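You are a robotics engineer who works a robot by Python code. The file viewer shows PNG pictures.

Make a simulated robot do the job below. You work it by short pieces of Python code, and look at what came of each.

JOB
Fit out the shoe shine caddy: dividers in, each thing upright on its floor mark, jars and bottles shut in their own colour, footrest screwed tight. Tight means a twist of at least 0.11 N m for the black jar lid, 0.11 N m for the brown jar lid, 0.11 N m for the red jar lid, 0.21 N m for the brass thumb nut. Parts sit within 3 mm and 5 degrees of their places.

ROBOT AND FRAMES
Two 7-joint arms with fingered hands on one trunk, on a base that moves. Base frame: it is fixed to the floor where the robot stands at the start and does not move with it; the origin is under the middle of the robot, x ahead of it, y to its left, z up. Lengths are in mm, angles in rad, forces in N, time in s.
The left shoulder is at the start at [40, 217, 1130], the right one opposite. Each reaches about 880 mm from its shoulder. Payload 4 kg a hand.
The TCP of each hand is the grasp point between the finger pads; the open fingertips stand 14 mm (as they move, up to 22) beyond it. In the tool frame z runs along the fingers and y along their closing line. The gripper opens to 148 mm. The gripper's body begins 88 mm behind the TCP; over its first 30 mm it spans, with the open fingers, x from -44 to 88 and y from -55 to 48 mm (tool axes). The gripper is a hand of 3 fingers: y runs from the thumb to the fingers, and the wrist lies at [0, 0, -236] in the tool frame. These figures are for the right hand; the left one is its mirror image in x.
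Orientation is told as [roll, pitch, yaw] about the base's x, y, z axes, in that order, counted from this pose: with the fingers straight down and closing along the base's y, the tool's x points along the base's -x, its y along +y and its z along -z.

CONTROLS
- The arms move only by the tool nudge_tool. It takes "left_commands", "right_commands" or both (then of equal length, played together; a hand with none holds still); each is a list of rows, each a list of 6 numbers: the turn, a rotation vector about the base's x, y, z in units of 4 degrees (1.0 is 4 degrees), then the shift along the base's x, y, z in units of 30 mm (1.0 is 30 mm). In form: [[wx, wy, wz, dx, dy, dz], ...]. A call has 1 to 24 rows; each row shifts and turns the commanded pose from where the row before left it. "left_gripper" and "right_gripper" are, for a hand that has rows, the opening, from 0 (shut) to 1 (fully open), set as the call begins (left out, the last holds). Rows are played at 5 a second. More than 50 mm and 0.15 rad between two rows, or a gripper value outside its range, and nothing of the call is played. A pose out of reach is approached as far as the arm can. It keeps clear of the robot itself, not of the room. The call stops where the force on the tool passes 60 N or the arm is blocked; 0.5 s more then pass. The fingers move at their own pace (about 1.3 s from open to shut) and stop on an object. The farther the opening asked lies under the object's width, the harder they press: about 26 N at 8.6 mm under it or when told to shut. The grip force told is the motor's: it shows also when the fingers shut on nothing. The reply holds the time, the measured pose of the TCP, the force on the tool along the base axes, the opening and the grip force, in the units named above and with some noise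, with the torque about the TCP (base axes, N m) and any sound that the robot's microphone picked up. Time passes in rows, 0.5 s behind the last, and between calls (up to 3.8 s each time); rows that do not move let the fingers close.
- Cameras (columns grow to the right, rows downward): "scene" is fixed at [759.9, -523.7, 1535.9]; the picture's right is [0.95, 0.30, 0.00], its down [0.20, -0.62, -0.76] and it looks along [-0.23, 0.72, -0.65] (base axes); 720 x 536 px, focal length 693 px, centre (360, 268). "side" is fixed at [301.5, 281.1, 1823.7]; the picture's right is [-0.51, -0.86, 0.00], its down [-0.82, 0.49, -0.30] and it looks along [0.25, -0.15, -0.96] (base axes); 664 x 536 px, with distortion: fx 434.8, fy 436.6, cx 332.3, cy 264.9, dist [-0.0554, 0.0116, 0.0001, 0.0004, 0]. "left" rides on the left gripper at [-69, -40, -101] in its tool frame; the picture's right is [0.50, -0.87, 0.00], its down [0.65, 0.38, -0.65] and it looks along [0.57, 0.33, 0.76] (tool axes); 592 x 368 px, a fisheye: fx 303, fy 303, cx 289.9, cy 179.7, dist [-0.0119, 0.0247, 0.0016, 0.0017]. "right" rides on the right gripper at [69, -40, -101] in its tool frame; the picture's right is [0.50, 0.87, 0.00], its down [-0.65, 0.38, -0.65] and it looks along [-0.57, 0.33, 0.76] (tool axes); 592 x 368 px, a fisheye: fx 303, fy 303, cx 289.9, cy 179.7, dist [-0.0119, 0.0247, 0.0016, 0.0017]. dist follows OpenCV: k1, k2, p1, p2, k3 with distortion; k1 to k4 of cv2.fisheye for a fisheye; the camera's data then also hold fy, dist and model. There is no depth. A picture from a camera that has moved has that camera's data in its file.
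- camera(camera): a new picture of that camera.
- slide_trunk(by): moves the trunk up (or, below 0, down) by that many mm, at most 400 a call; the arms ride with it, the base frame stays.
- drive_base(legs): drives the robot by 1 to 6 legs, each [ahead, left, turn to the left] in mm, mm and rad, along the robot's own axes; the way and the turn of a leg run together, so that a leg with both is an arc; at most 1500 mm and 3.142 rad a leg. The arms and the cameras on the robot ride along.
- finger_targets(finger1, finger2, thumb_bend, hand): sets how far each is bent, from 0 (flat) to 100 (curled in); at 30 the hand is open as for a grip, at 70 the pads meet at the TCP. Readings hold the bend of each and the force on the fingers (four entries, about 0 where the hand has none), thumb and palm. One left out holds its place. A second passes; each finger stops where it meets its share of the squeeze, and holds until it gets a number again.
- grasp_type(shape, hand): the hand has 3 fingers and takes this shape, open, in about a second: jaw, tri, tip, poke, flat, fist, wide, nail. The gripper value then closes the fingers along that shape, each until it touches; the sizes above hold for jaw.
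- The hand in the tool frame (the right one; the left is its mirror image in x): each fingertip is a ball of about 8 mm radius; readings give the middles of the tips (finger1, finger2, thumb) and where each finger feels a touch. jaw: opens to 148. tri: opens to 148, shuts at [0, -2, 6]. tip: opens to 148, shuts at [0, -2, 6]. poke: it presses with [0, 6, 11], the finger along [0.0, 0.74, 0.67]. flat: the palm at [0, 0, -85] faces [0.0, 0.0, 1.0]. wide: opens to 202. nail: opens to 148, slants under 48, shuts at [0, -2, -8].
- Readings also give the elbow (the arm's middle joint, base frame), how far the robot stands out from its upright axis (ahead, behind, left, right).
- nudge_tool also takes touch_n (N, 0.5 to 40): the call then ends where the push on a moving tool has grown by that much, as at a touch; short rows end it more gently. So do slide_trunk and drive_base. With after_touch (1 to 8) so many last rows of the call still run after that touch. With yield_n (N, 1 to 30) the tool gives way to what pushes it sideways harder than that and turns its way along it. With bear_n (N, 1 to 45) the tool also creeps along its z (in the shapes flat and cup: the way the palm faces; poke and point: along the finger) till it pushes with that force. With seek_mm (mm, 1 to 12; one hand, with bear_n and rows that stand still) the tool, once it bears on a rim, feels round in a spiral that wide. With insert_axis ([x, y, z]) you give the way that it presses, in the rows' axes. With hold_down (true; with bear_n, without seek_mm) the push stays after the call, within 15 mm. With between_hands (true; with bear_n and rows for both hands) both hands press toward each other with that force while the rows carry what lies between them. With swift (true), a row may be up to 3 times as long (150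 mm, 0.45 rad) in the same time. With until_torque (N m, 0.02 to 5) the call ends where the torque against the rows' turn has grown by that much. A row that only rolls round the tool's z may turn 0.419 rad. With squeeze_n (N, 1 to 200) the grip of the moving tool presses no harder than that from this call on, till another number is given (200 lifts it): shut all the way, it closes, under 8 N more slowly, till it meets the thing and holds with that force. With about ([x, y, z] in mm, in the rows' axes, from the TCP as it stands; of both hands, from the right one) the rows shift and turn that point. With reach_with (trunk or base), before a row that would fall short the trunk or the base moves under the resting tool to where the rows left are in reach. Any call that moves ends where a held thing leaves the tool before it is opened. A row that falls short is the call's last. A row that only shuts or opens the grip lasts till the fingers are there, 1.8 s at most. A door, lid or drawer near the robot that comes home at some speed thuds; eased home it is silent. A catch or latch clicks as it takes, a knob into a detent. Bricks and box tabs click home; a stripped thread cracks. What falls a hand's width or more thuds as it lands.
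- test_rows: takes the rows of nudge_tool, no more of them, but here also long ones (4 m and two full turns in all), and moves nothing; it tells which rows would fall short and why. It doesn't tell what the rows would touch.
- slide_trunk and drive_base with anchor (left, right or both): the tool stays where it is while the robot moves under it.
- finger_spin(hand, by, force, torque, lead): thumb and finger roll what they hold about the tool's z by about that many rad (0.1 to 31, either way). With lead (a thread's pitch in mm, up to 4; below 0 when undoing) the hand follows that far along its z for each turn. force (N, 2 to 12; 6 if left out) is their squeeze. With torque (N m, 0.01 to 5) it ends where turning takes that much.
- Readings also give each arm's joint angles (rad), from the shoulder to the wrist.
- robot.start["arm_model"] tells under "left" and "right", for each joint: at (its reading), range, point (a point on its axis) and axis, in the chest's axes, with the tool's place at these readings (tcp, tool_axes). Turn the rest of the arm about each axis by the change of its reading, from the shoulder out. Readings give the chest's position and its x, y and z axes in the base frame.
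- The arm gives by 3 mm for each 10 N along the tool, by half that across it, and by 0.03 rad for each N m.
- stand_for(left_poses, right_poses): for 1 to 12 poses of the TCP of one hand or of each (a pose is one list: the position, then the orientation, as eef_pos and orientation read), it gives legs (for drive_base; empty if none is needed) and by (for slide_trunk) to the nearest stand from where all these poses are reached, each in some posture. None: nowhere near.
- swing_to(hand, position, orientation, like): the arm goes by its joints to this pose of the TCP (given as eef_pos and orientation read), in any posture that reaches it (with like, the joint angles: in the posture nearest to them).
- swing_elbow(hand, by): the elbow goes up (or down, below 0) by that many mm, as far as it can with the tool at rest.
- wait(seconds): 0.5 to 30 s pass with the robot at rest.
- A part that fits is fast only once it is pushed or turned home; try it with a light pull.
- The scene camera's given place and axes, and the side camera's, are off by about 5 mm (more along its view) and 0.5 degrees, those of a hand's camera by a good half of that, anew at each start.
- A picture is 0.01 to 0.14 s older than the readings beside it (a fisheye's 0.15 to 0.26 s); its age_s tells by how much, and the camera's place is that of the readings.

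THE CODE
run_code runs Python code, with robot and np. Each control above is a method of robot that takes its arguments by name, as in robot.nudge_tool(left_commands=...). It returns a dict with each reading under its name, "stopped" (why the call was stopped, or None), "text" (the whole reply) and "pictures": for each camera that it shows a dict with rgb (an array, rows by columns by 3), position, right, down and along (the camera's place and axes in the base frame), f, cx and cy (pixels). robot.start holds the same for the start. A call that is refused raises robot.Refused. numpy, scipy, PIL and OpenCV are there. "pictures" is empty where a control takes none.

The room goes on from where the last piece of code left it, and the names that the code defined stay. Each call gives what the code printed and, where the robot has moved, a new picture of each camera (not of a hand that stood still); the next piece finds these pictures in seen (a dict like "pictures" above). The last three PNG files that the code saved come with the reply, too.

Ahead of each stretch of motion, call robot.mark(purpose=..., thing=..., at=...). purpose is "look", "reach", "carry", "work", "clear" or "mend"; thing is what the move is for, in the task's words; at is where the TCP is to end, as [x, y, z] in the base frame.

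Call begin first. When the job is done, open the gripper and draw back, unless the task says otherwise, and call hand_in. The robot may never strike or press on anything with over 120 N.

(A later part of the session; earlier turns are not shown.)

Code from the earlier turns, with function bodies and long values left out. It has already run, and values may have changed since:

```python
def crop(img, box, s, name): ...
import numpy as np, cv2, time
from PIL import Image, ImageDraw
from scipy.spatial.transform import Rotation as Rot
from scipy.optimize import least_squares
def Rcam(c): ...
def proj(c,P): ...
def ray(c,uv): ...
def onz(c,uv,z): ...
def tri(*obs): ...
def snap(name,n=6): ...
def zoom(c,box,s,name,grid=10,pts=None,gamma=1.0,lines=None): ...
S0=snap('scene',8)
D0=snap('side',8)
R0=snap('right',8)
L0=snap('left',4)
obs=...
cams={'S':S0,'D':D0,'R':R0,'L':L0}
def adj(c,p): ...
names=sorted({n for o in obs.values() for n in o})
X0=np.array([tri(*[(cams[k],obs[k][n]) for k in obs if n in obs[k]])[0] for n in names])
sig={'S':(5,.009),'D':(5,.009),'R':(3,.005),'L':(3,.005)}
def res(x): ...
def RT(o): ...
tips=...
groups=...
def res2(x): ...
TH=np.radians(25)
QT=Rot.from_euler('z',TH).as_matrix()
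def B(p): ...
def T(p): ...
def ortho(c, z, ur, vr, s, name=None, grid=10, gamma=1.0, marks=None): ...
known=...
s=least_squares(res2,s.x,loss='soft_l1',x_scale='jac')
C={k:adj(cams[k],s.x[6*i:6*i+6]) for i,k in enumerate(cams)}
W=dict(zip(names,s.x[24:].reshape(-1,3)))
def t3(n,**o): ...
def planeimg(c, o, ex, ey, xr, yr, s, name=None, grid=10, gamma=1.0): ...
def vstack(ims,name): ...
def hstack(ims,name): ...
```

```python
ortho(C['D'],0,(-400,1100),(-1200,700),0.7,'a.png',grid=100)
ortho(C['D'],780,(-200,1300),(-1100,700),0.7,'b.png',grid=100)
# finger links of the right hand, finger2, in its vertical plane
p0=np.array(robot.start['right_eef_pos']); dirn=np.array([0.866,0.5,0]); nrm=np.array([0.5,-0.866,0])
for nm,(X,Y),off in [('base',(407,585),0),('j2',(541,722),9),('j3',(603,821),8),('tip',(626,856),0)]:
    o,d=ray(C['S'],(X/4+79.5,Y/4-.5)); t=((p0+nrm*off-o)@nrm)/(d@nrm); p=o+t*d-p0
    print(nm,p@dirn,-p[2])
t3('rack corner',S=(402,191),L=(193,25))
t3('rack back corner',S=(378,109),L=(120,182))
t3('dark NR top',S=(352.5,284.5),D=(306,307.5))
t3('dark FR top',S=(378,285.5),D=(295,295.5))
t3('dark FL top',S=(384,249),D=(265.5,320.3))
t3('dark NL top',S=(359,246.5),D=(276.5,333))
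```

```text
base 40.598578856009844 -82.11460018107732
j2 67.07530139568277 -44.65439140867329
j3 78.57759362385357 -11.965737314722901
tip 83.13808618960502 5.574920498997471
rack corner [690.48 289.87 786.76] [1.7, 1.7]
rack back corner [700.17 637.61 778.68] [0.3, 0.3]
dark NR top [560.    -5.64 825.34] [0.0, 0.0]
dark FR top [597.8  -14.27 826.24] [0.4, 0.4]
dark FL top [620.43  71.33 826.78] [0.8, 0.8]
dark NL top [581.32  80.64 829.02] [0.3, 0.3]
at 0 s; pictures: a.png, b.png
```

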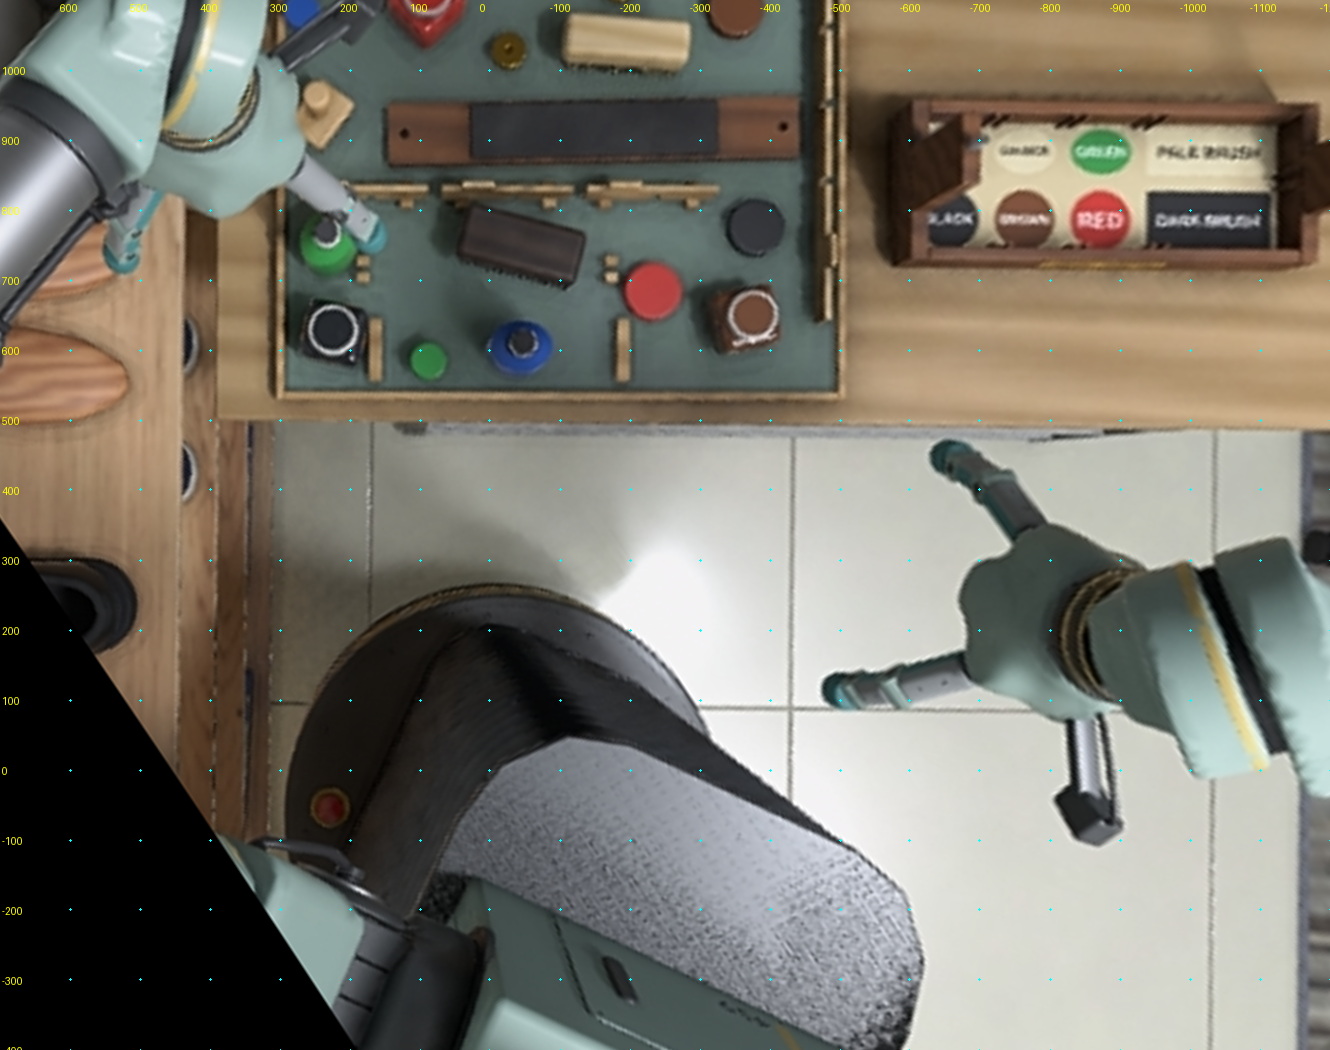

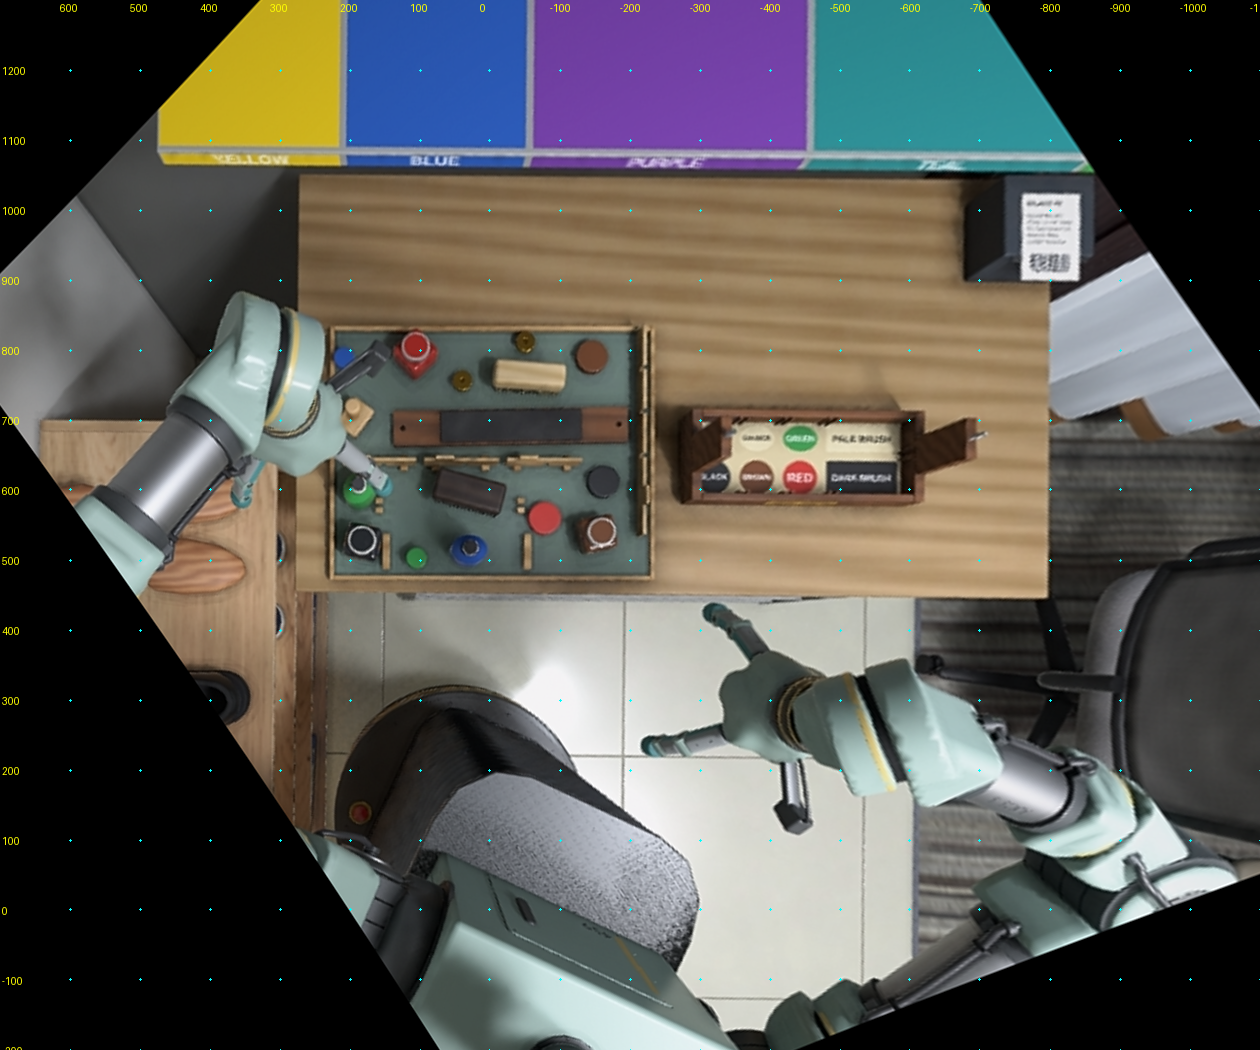

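```python
AM=robot.start['arm_model']
def fk(h,q):
    m=AM[h]; R=np.eye(3); t=np.zeros(3); pts=[]
    for i in range(7):
        p=np.array(m['point'][i]); a=np.array(m['axis'][i]); a=a/np.linalg.norm(a)
        pts.append(R@p+t)
        Ri=Rot.from_rotvec(a*(q[i]-m['at'][i])).as_matrix()
        t=R@(p-Ri@p)+t; R=R@Ri
    return R@np.array(m['tcp'])+t, R@np.array(m['tool_axes']).T, pts
def Rh(phi,tilt=None):
    # tool axes (columns) in table axes for hand yaw phi (deg) in table axes
    R=Rot.from_euler('z',phi,degrees=True).as_matrix()@np.diag([-1.,1,-1])
    if tilt is not None: R=Rot.from_rotvec(tilt,degrees=True).as_matrix()@R
    return R
def ikpath(h,q,poses,base,head,cz=1128.4):
    Rb=Rot.from_euler('z',head,degrees=True).as_matrix(); ob=np.array([base[0],base[1],cz])+Rb@np.array([5,3,0])
    rng=np.array(AM[h]['range']); out=[]; q=np.array(q,float)
    for (p,phi) in poses:
        pc=Rb.T@(np.array(p,float)-ob); Rc=Rb.T@Rh(phi); q0=q.copy()
        def f(x):
            a,Rr,pts=fk(h,x); return np.r_[(a-pc),200*Rot.from_matrix(Rr@Rc.T).as_rotvec(),1.0*(x-q0)]
        r=least_squares(f,np.clip(q,rng[:,0]+1e-3,rng[:,1]-1e-3),bounds=(rng[:,0],rng[:,1])); q=r.x
        out.append((q.copy(),np.linalg.norm(r.fun[:6]),Rb@fk(h,q)[2][3]+ob))
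    return out
base=(142,-295); head=-35
way=[((756,-177,1076),-35),((672,-209,820),0),((660,-320,980),45),((648,-430,830),90),((640,-200,950),90),((636,-50,820),90),((636,170,820),90),((782,208,810),60),((522,180,840),60),((510,36,860),60),((620,-400,900),90),((641,-583,940),60),((671,-521,840),90),((806,-48,805),60)]
poses=[]
for i in range(len(way)-1):
    for t in np.linspace(0,1,5)[1:]: poses.append((np.array(way[i][0])*(1-t)+np.array(way[i+1][0])*t, way[i][1]*(1-t)+way[i+1][1]*t))
o=ikpath('left',AM['left']['at'],poses,base,head)
for i in range(3,len(o),4): print(poses[i][0],poses[i][1],o[i][0],round(o[i][1],1),o[i][2])
```

```text
[ 672. -209.  820.] 0.0 [-0.87  2.25  0.24  2.08 -1.71  0.86 -0.33] 0.0 [ 622.85  -24.83 1259.97]
[ 660. -320.  980.] 45.0 [-0.66  2.5   0.49  1.97 -1.31  1.17  0.26] 0.0 [ 586.77  -87.33 1351.99]
[ 648. -430.  830.] 90.0 [-1.15  2.57  0.74  1.89 -1.64  0.97  1.46] 29.3 [ 648.93 -162.05 1239.99]
[ 640. -200.  950.] 90.0 [-0.47  2.1   0.34  2.22 -1.66  1.36  1.02] 0.0 [ 569.64   49.08 1291.05]
[636. -50. 820.] 90.0 [-0.05  1.92 -0.59  2.19 -1.9   1.    0.89] 0.0 [ 524.37  128.66 1239.24]
[636. 170. 820.] 90.0 [ 0.41  2.06 -1.38  1.75 -1.28  0.78 -0.08] 0.0 [ 450.74  165.84 1264.8 ]
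[782. 208. 810.] 60.0 [ 0.42  1.63 -0.93  0.96 -1.62  1.42 -1.04] 0.0 [ 524.05  150.31 1136.43]
[522. 180. 840.] 60.0 [ 0.63  2.29 -1.69  2.05 -1.44  0.67 -0.53] 0.0 [ 360.06  177.37 1303.35]
[510.  36. 860.] 60.0 [ 0.55  2.25 -1.38  2.49 -1.95  0.82  0.25] 0.0 [ 387.96  166.81 1310.31]
[ 620. -400.  900.] 90.0 [ 1.32  0.7  -1.21  1.97 -2.51  2.3   0.99] 0.0 [ 661.4  -131.85 1068.49]
[ 641. -583.  940.] 60.0 [ 1.55  0.21 -1.37  1.24 -2.41  2.17  0.34] 0.0 [ 625.84 -307.77 1129.49]
[ 671. -521.  840.] 90.0 [ 1.3   0.38 -1.28  1.39 -2.58  2.12  0.84] 0.0 [ 640.98 -244.77 1045.38]
[806. -48. 805.] 60.0 [ 1.06  1.39 -1.25  1.46 -2.14  1.66 -0.35] 0.0 [ 574.83  100.06 1092.9 ]
at 0 s; pictures: none, as the robot has not moved
```

```python
th=np.radians(-10); Dp=B([142,-295,0])[:2]-np.array([-1.8,-2.6])
M=np.array([[np.sin(th),-(1-np.cos(th))],[1-np.cos(th),np.sin(th)]])/th
al=np.linalg.solve(M,Dp); print(al)
robot.mark(purpose='reach',thing='long divider',at=[float(x) for x in B([753,-177,1076])])
r=robot.drive_base(legs=[[float(al[0]),float(al[1]),float(th)]])
print(r['text'])
LAST=r
print(T(r['left_eef_pos']),T(r['right_eef_pos']),T(list(r['robot x, y, heading'][:2])+[0]))
```

```text
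[ 272.39 -181.96]
time: 3.0
left_eef_pos: [755.3, 160.1, 1077.3]
left_orientation: [-0.002, 0.002, -0.177]
left_ft_force: [0.3, -0.5, 0.2]
left_wrist_torque: [0.0, 0.0, -0.04]
left_gripper_width: 148.0
left_finger_force: 0.0
left_shape: jaw
left_bend: [30.0, 30.0, 30.0]
left_finger forces: [0.0, 0.0, 0.1, 0.0, 0.0, 0.0]
left_fingertips: [[-71.7, 41.3, 6.4], [71.3, 41.1, 6.3], [-0.3, -82.3, 6.2]]
left_joint angles: [-0.339, 2.353, 0.175, 1.634, -1.295, 1.566, -1.859]
left_elbow: [484.5, 228.2, 1363.2]
right_eef_pos: [620.2, -302.8, 1105.6]
right_orientation: [-0.002, 0.003, -0.177]
right_ft_force: [0.7, 0.3, -0.1]
right_wrist_torque: [0.03, 0.05, 0.0]
right_gripper_width: 148.0
right_finger_force: 0.0
right_shape: jaw
right_bend: [30.0, 30.0, 30.0]
right_finger forces: [0.1, 0.1, 0.0, 0.0, 0.0, 0.0]
right_fingertips: [[71.1, 41.1, 6.0], [-71.0, 41.0, 5.6], [0.2, -82.1, 6.0]]
right_joint angles: [1.929, 0.309, -1.3, 1.857, -1.96, 2.292, 2.386]
right_elbow: [563.7, -563.9, 1261.0]
trunk travel left (down, up): [-300.0, 206.0]
robot x, y, heading: [249.8, -203.3, -0.178]
stands out: [527.0, 276.0, 547.0, 361.0]
chest position: [254.7, -202.3, 1128.6]
chest axes: [[0.9842, -0.1772, -0.0035], [0.1772, 0.9842, -0.0017], [0.0038, 0.0011, 1.0]]
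[ 752.2 -174.1 1077.3] [ 434.12 -536.54 1105.6 ] [ 140.48 -289.82    0.  ]
at 3 s; pictures: scene, right, left, side
```

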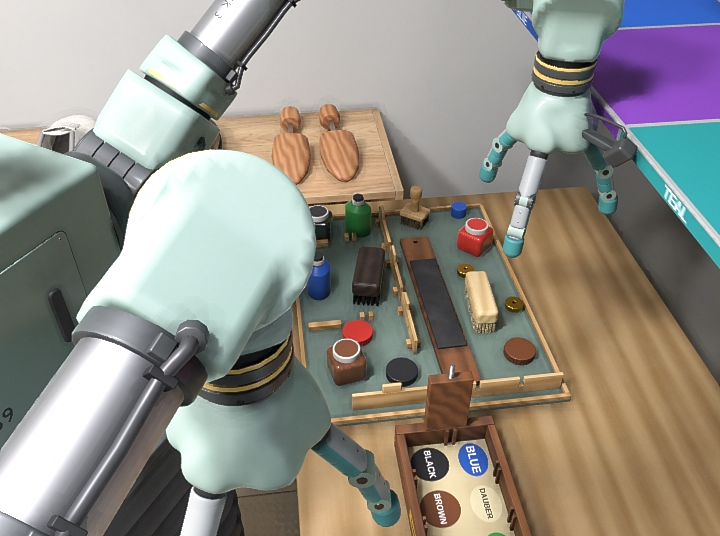

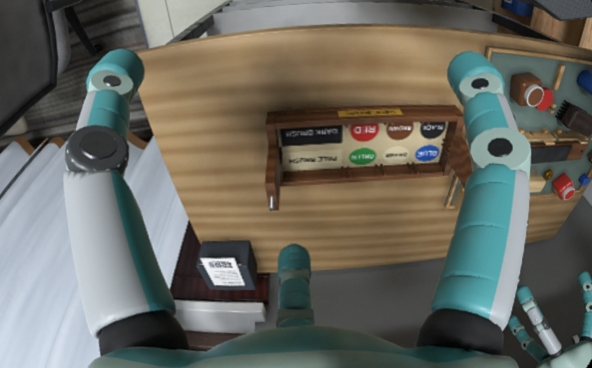

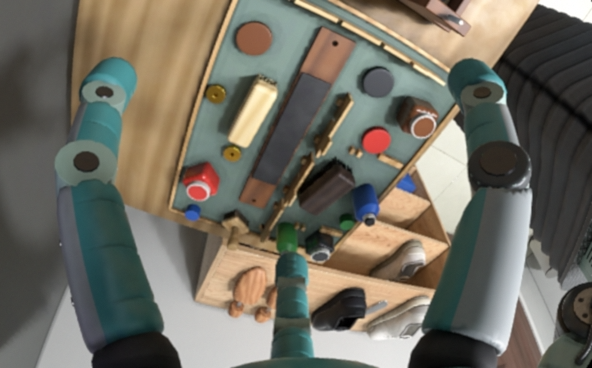

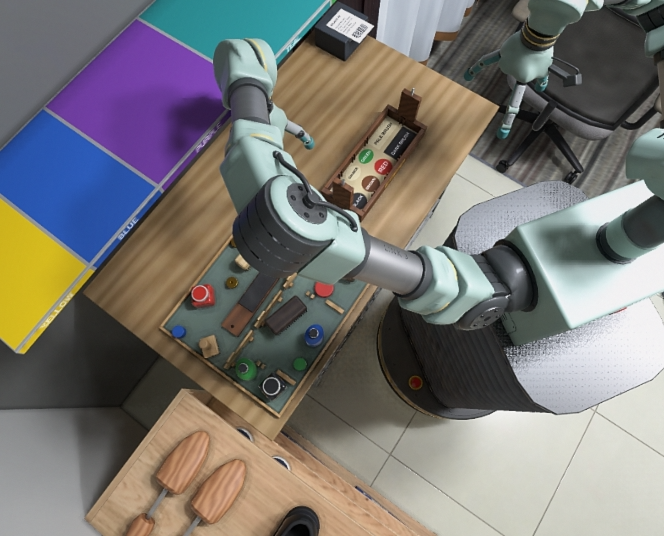

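```python
L1=snap('left',10); R1=snap('right',10); S1=snap('scene',4); D1=snap('side',6)
zoom(L1,(160,0,460,135),4.5,'a1.png'); zoom(L1,(160,125,460,270),4.5,'a2.png'); vstack(['a1.png','a2.png'],'a.png')
zoom(R1,(255,95,475,220),6,'b.png',gamma=0.75)
zoom(R1,(480,40,592,220),7,'c.png',gamma=0.75)
```

```text
at 3 s; pictures: a.png, b.png, c.png
```

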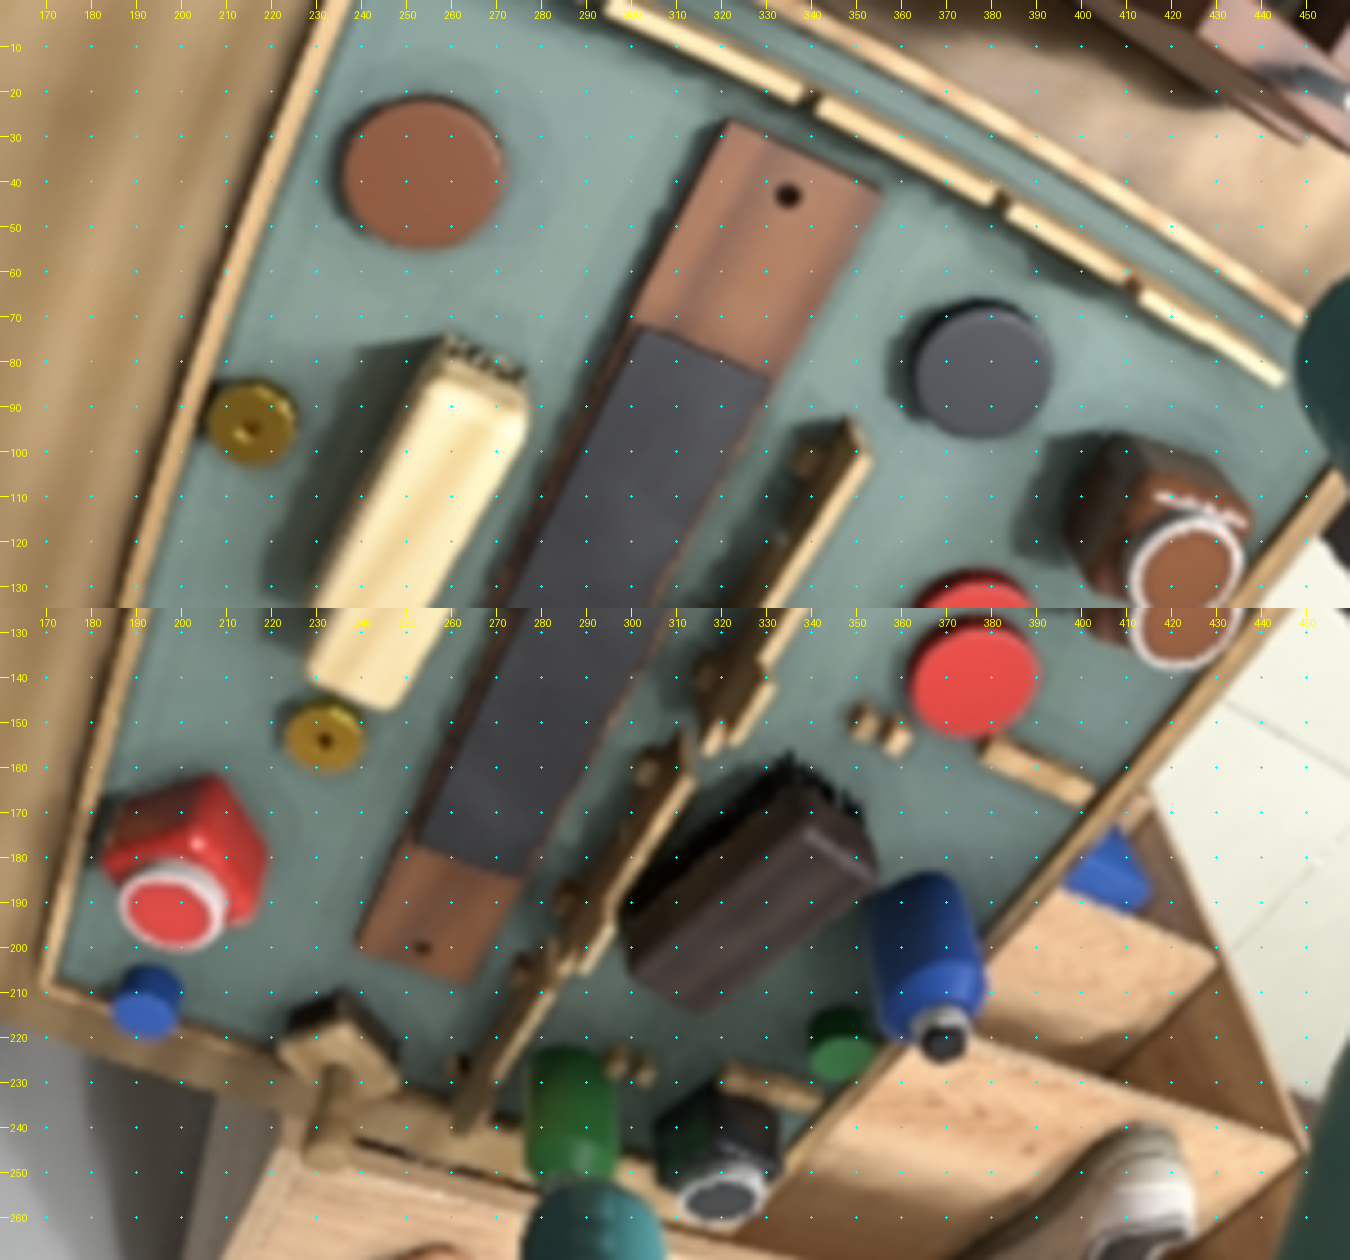

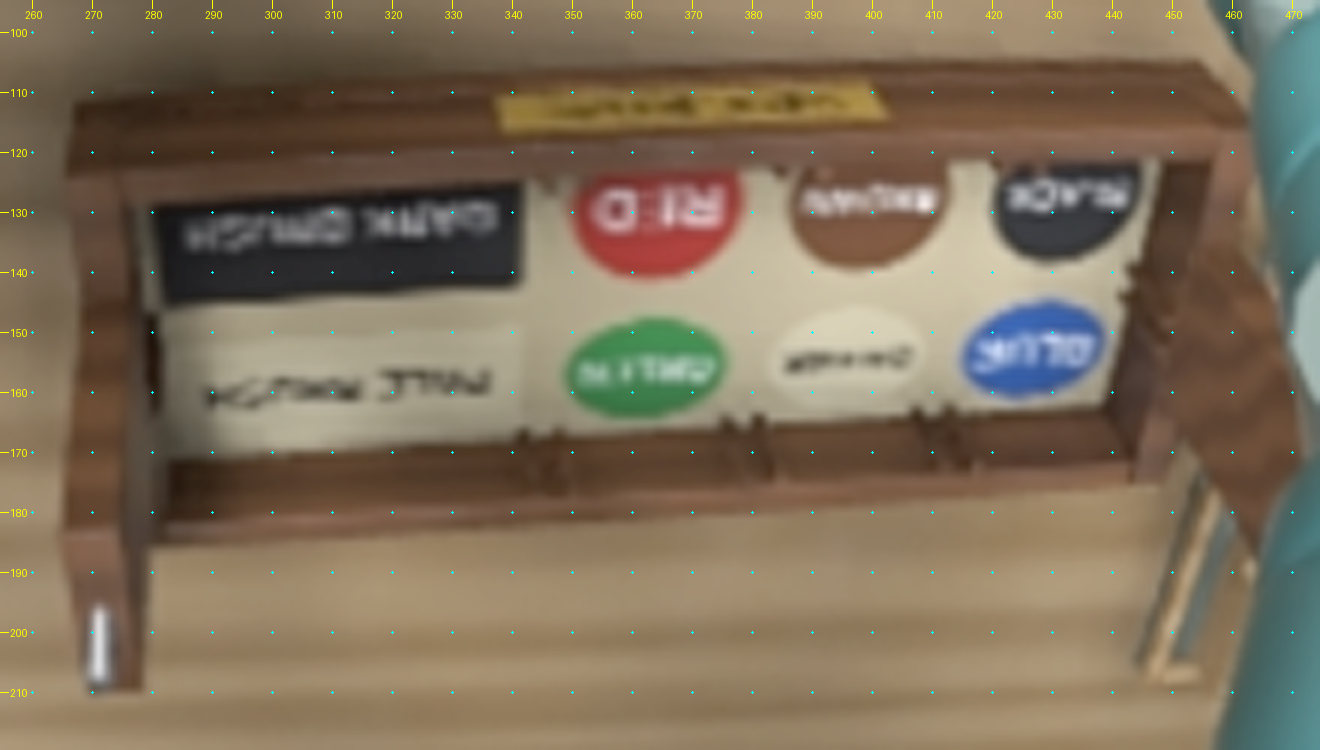

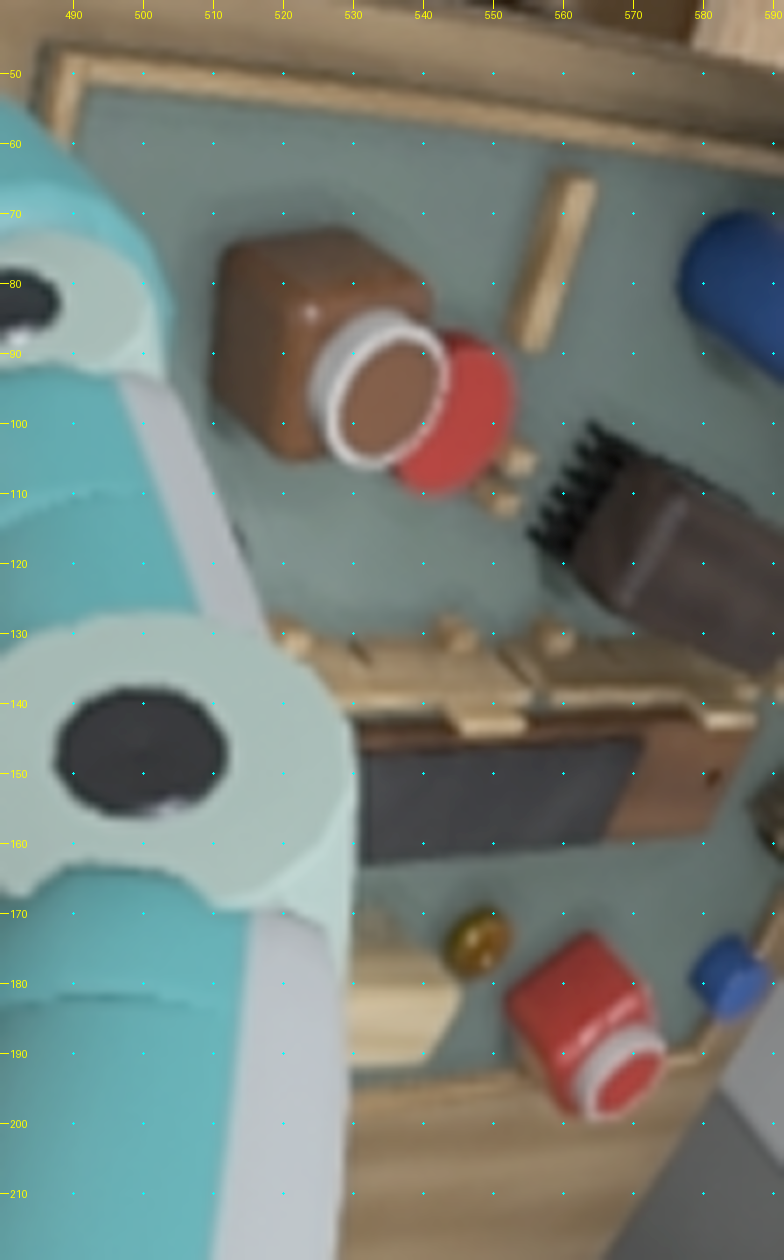

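```python
V={'S':('scene',S0,obs['S']),'D':('side',D0,dict(obs['D'],studR=(412.8,88))),'R0':('right',R0,obs['R']),'L0':('left',L0,obs['L']),
'L1':('left',L1,dict(nlid=(253.8,38.5),holeR=(334.7,43.2),klid=(378.5,82.5),nut2=(215.4,94.9),njar=(423.2,127.8),rlid=(376.3,141.5),nut1=(231.8,154.2),rjar=(197.6,192.4),holeL=(253.6,200.4),bcap=(191.8,215.5),bbot=(368.9,221.7),gcap=(346.7,225.1),kjar=(319.8,256.4),peg3=(358.9,154.6),peg4=(352,151.5),tFR=(167.8,210.2))),
'R1':('right',R1,dict(GREEN=(362.1,155.8),BLUE=(426.8,152.7),studR=(271.1,207.9),njar=(534.9,95.6),rjar=(569.1,194.3),holeL=(581.4,150.7),nut1=(548.6,174.6),tNL=(488.4,47)))}
groups=[['BLUE','BROWN','GREEN'],['bbot','gbot'],['bcap','gcap'],['holeL','holeR'],['kjar','njar','rjar'],['klid','nlid','rlid'],['nut1','nut2'],['peg1','peg2','peg3','peg4'],['tFL','tFR','tNL','tNR'],['studL','studR']]
KN={'S':[(p,uv,1.0) for p,uv in known['S']],'D':[(p,uv,1.0) for p,uv in known['D']]}
CID=['scene','side','left','right']; SG={'scene':(5,.009),'side':(5,.009),'left':(3,.005),'right':(3,.005)}
MT={k:np.zeros(6) for k in CID}
def mount(c,p):
    c=dict(c); Rc=Rcam(c); u_,s_,vt_=np.linalg.svd(Rc); Rc=u_@vt_
    c['position']=np.array(c['position'])+p[:3]@Rc
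    Rn=Rot.from_rotvec(p[3:6]).as_matrix().T@Rc
    c['right'],c['down'],c['along']=Rn
    return c
ZK={}
def BA(pr=True):
    global W,MT,CV
    nm=sorted({n for v in V.values() for n in v[2]}); vs=list(V)
    X0=np.array([W[n] if n in W else tri(*[(mount(v[1],MT[v[0]]),v[2][n]) for v in V.values() if n in v[2]])[0] for n in nm])
    nv=len(vs)
    def cam(x,k):
        j=vs.index(k); cid=V[k][0]; i=CID.index(cid)
        return mount(V[k][1],x[6*i:6*i+6]+x[24+6*j:30+6*j])
    def f(x):
        X=x[24+6*nv:].reshape(-1,3); out=[]
        for i,k in enumerate(CID): out+=list(x[6*i:6*i+3]/SG[k][0])+list(x[6*i+3:6*i+6]/SG[k][1])
        for j,k in enumerate(vs):
            out+=list(x[24+6*j:27+6*j]/0.25)+list(x[27+6*j:30+6*j]/0.0007)
            c=cam(x,k); o=V[k][2]
            if o: out+=list(((proj(c,X[[nm.index(n) for n in o]])-np.array(list(o.values())))/0.4).ravel())
            for p,uv,sg in KN.get(k,[]): out+=list((proj(c,p)[0]-uv)/sg)
        for g in groups:
            z=X[[nm.index(n) for n in g if n in nm],2]; out+=list((z-z.mean())/0.2)
        for n,(z,sg) in ZK.items(): out.append((X[nm.index(n),2]-z)/sg)
        return np.array(out)
    s=least_squares(f,np.r_[np.concatenate([MT[k] for k in CID]),np.zeros(6*nv),X0.ravel()],loss='soft_l1',x_scale='jac')
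    MT={k:s.x[6*i:6*i+6] for i,k in enumerate(CID)}
    W=dict(zip(nm,s.x[24+6*nv:].reshape(-1,3))); CV={k:cam(s.x,k) for k in vs}
    if pr:
        for k in CID: print(k,MT[k][:3],np.degrees(MT[k][3:]))
        for k in vs:
            o=V[k][2]
            if o:
                e=proj(CV[k],[W[n] for n in o])-np.array(list(o.values())); print(k,'rms',round(float(np.sqrt((e**2).mean())),2),[(n,ee.round(1).tolist()) for n,ee in zip(o,e) if np.abs(ee).max()>1])
BA()
for n in W: print(n,T(W[n]))
def look(name,n=8): 
    c=snap(name,n); m=mount(c,MT[name]); m['raw']=c; return m
ortho(CV['R1'],793,(560,760),(-630,-240),3.4,'a1.png',gamma=.75); ortho(CV['R1'],823,(550,740),(-630,-240),3.4,'a2.png',gamma=.75); vstack(['a1.png','a2.png'],'a.png')
ortho(CV['L1'],813,(500,850),(-260,-160),3.5,'b1.png'); ortho(CV['S'],813,(500,850),(-260,-160),3.5,'b2.png');ortho(CV['R0'],813,(500,850),(-260,-160),3.5,'b3.png'); hstack(['b1.png','b2.png','b3.png'],'b.png')
```

```text
scene [-1.3  -1.49  6.1 ] [0.31 0.15 0.13]
side [-3.03  1.89  8.85] [ 0.06 -0.02 -0.06]
left [ 0.3  -2.89  0.05] [-0.07  0.13 -0.05]
right [-0.39  2.53 -0.98] [-0.29 -0.06 -0.03]
S rms 0.19 []
D rms 0.18 []
R0 rms 0.24 []
L0 rms 0.12 []
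L1 rms 0.24 []
R1 rms 0.3 []
BLUE [ 671.83 -313.08  795.04]
BROWN [ 616.53 -373.39  795.02]
GREEN [ 670.83 -434.98  795.02]
bbot [510.56  34.97 855.89]
bcap [780.83 206.61 802.6 ]
daub [695.66 190.79 860.  ]
gbot [593.15 183.43 855.92]
gcap [501.13 105.27 802.6 ]
holeL [684.44 123.74 796.21]
holeR [ 690.79 -179.07  796.23]
kjar [522.45 178.65 835.84]
klid [ 609.81 -158.23  795.81]
njar [ 533.62 -143.95  835.92]
nlid [ 785.87 -141.37  795.83]
nut1 [751.21  40.76 797.85]
nut2 [805.71 -47.27 797.87]
peg1 [569.62 156.98 797.52]
peg2 [582.49 157.16 797.51]
peg3 [569.77 -41.67 797.49]
peg4 [582.95 -41.78 797.48]
rjar [783.56 106.99 835.92]
rlid [558.32 -74.95 795.85]
studL [ 641.64 -277.45  935.26]
studR [ 639.66 -581.89  935.27]
tFL [472.03 225.75 792.04]
tFR [829.13 226.34 792.03]
tNL [ 472.15 -230.17  792.04]
tNR [ 829.52 -230.07  792.07]
at 3 s; pictures: b2.png, b3.png, b.png
```

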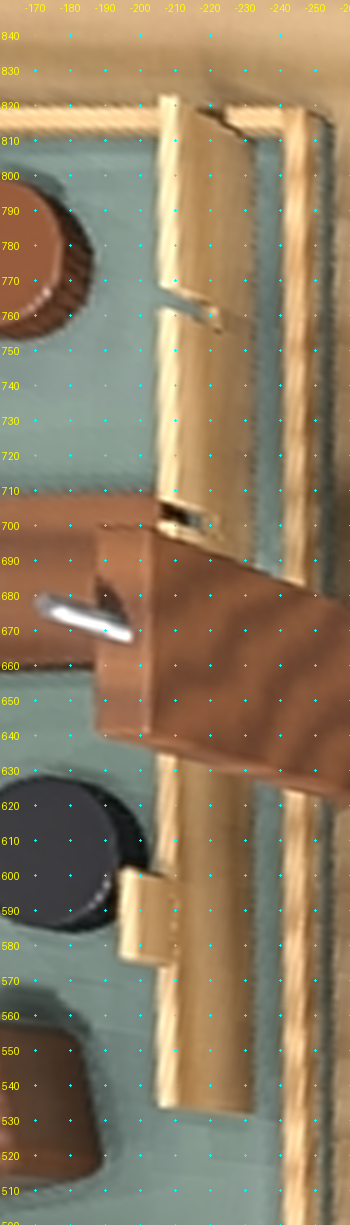

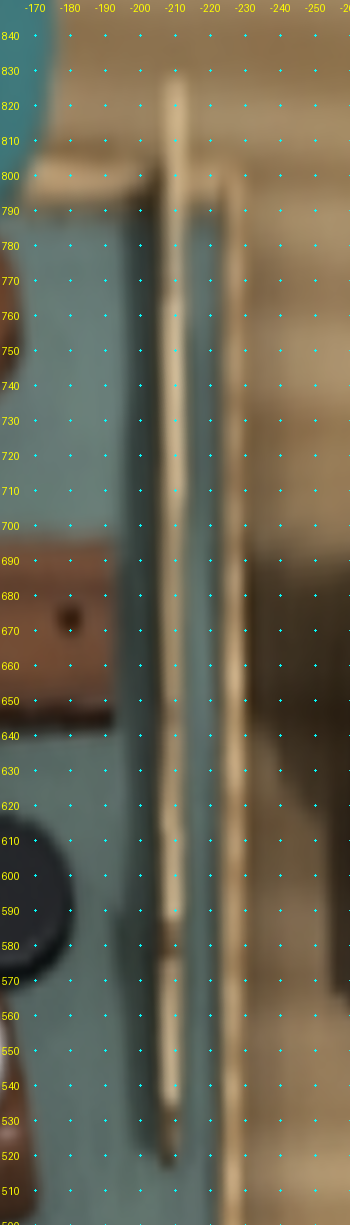

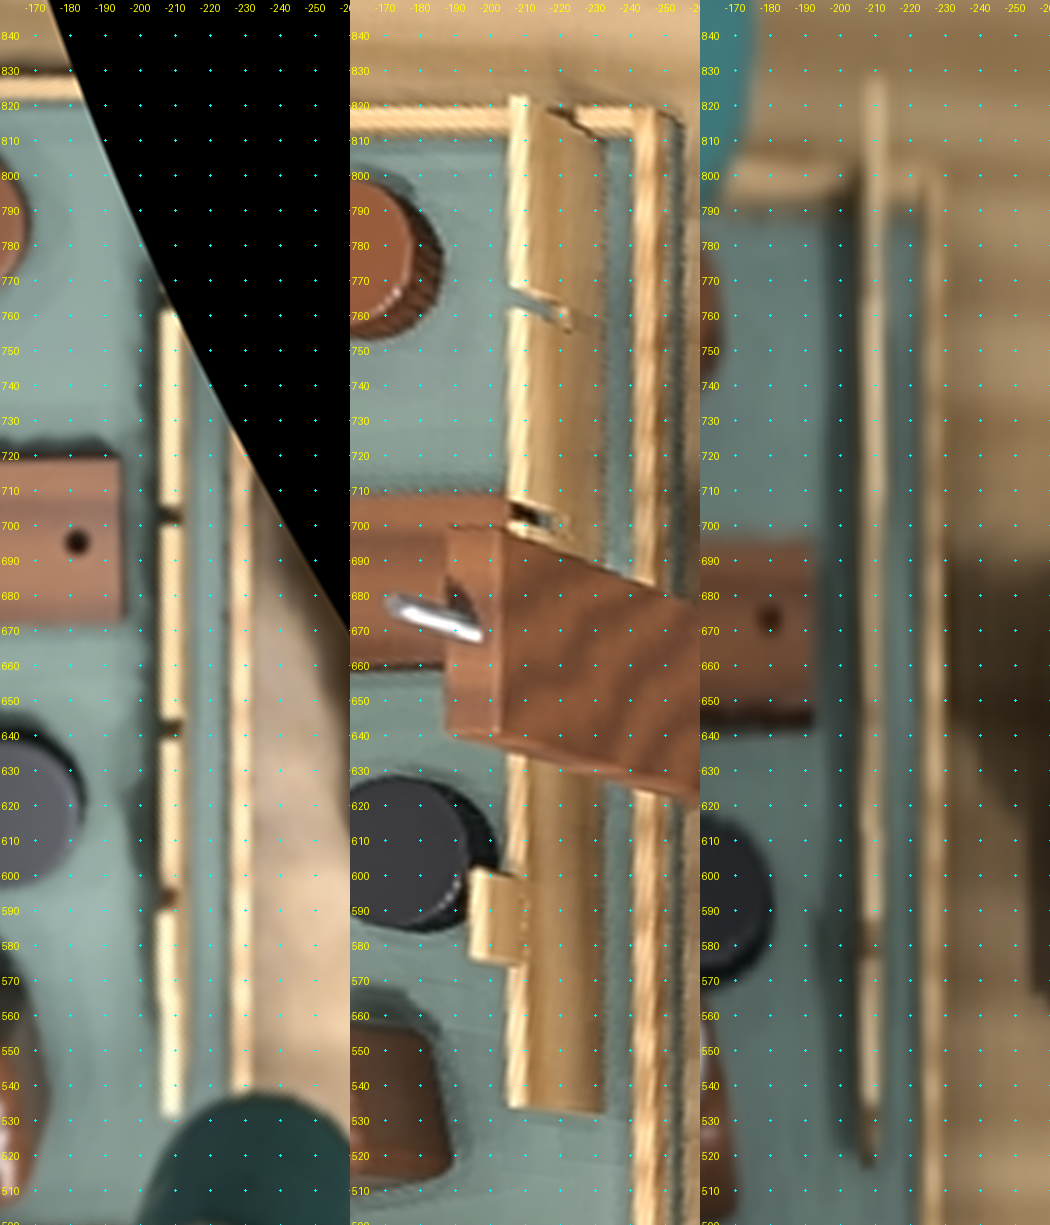

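```python
from scipy.spatial.transform import Slerp
_zoom,_ortho=zoom,ortho
import io
def _buf():
    b=io.BytesIO(); b.name='x.png'; return b
def zoom(c,box,s,name=None,**k):
    b=name or _buf(); _zoom(c,box,s,b,**k)
    if not name: b.seek(0); return Image.open(b).copy()
def ortho(c,z,ur,vr,s,name=None,**k):
    b=name or _buf(); _ortho(c,z,ur,vr,s,b,**k)
    if not name: b.seek(0); return Image.open(b).copy()
def pose(r,h='left'): return T(r[h+'_eef_pos']), QT.T@RT(r[h+'_orientation'])
def yawof(R): return float(np.degrees(np.arctan2(-R[1,0],-R[0,0])))
CMD={h:pose(LAST,h) for h in ['left','right']}
def toR(x): return Rh(x) if np.ndim(x)==0 else np.array(x)
def plan(h,way,v=36,w=0.14,fil=30,ease=2.0,n=None):
    ps=[CMD[h][0]]; Rs=[CMD[h][1]]
    for x in way:
        ps.append(np.array(x[0],float)); Rs.append(Rs[-1] if len(x)<2 or x[1] is None else toR(x[1]))
    P=[ps[0]]; RV=[np.zeros(3)]; RR=[Rs[0]]
    for i in range(1,len(ps)):
        rv=Rot.from_matrix(Rs[i]@Rs[i-1].T).as_rotvec()
        k=max(2,int(max(np.linalg.norm(ps[i]-ps[i-1]),np.linalg.norm(rv)*v/w)/0.5))
        for t in np.linspace(0,1,k+1)[1:]:
            P.append(ps[i-1]*(1-t)+ps[i]*t); RR.append(Rot.from_rotvec(rv*t).as_matrix()@Rs[i-1])
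    P=np.array(P); N=len(P)
    if fil and len(ps)>2:   # round the corners
        Q=P.copy()
        for i in range(N):
            m=min(int(fil*2),i,N-1-i); Q[i]=P[i-m:i+m+1].mean(0)
        P=Q
    RR=Rot.from_matrix(np.array(RR))
    da=(RR[1:]*RR[:-1].inv()).magnitude(); dp=np.linalg.norm(np.diff(P,axis=0),axis=1)
    c=np.r_[0,np.cumsum(np.maximum(np.maximum(dp/v,da/w),1e-9))]
    if n is None: n=max(1,int(np.ceil(c[-1]+(ease if c[-1]>1 else 0))))
    sp=np.array([min(1,(i+1)/(ease+1),(n-i)/(ease+1)) for i in range(n)]); s_=np.r_[0,np.cumsum(sp)]/sp.sum()*c[-1]
    s_=np.clip(s_,0,c[-1]); Pp=np.stack([np.interp(s_,c,P[:,j]) for j in range(3)],1); Rr=Slerp(c,RR)(s_)
    rows=[list(np.r_[B((Rr[i+1]*Rr[i].inv()).as_rotvec())/np.radians(4),B(Pp[i+1]-Pp[i])/30]) for i in range(n)]
    return [[float(a) for a in r] for r in rows],(Pp,Rr.as_matrix())
def show(r,h='left'):
    p,R=pose(r,h)
    print('t',r['time'],h,'uvz',p,'yaw %.2f'%yawof(R),'tilt',np.degrees(R[:2,2]),'F',T(r[h+'_ft_force']),'M',T(r[h+'_wrist_torque']),'open',r[h+'_gripper_width'],'grip',r[h+'_finger_force'],'STOP:' ,r['stopped'])
    print('   ff',r[h+'_finger forces'],'tips',r[h+'_fingertips'],'q',r[h+'_joint angles'],'elbow',T(r[h+'_elbow']).round())
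    ex=[l for l in r['text'].split('\n') if not l.startswith(('left_','right_','time','trunk travel','robot x','stands out','chest'))]
    ex+=[l for l in r['text'].split('\n') if l.startswith(h+'_') and ('touch' in l or 'feel' in l)]
    if ex: print('   ',ex)
def go(way,grip=None,h='left',hold=0,pre=0,test=False,quiet=False,v=36,w=0.14,fil=30,ease=2.0,n=None,**kw):
    global LAST
    rows,(Pp,Rr)=plan(h,way,v,w,fil,ease,n); rows=[[0.]*6]*pre+rows+[[0.]*6]*hold
    if test:
        for i in range(0,1): print(len(rows),'rows',robot.test_rows(**{h+'_commands':rows[:24]})['text'])
        return Pp,Rr
    for i in range(0,len(rows),24):
        a={h+'_commands':rows[i:i+24]}
        if grip is not None and i==0: a[h+'_gripper']=float(grip)
        r=robot.nudge_tool(**a,**kw); LAST=r
        if r['stopped']: break
    if r['stopped'] or 'bear_n' in kw or 'yield_n' in kw: CMD[h]=pose(r,h)
    else: CMD[h]=(Pp[-1],Rr[-1])
    if not quiet or r['stopped']: show(r,h)
    return r
def mark(purpose,thing,at): robot.mark(purpose=purpose,thing=thing,at=[round(float(x),1) for x in B(at)])
hd=np.radians(28); Rpark=Rh(-2,tilt=20*np.array([np.sin(hd),-np.cos(hd),0])); print(Rpark[:,2])
rl,_=plan('left',[((700,-195,960),-8),((683,-205.5,868),0)],n=12)
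rr,_=plan('right',[((400,-630,960),Rpark)],n=12)
print(robot.test_rows(left_commands=rl,right_commands=rr)['text'])
print(np.abs(np.array(rl)).max(0),np.abs(np.array(rr)).max(0))
vstack([ortho(CV['R1'],795,(560,730),(-630,-240),3.4,gamma=.75),ortho(CV['R1'],825,(560,730),(-630,-240),3.4,gamma=.75)],'a.png')
vstack([ortho(CV['S'],795,(570,720),(-430,-250),4.5,gamma=.75),ortho(CV['S'],825,(570,720),(-430,-250),4.5,gamma=.75)],'b.png')
```

```text
[ 0.3   0.16 -0.94]
every row is in reach
left fingertips at the last pose, as now bent (base frame): [[753.0, 169.0, 863.0], [624.0, 109.0, 863.0], [740.0, 27.0, 863.0]]
right fingertips at the last pose, as now bent (base frame): [[550.0, -388.0, 940.0], [676.0, -339.0, 982.0], [663.0, -474.0, 940.0]]
[0.01 0.   1.17 0.22 0.24 0.73] [0.3  0.41 0.82 0.03 0.33 0.49]
at 3 s; pictures: scene, side, a.png, b.png
```

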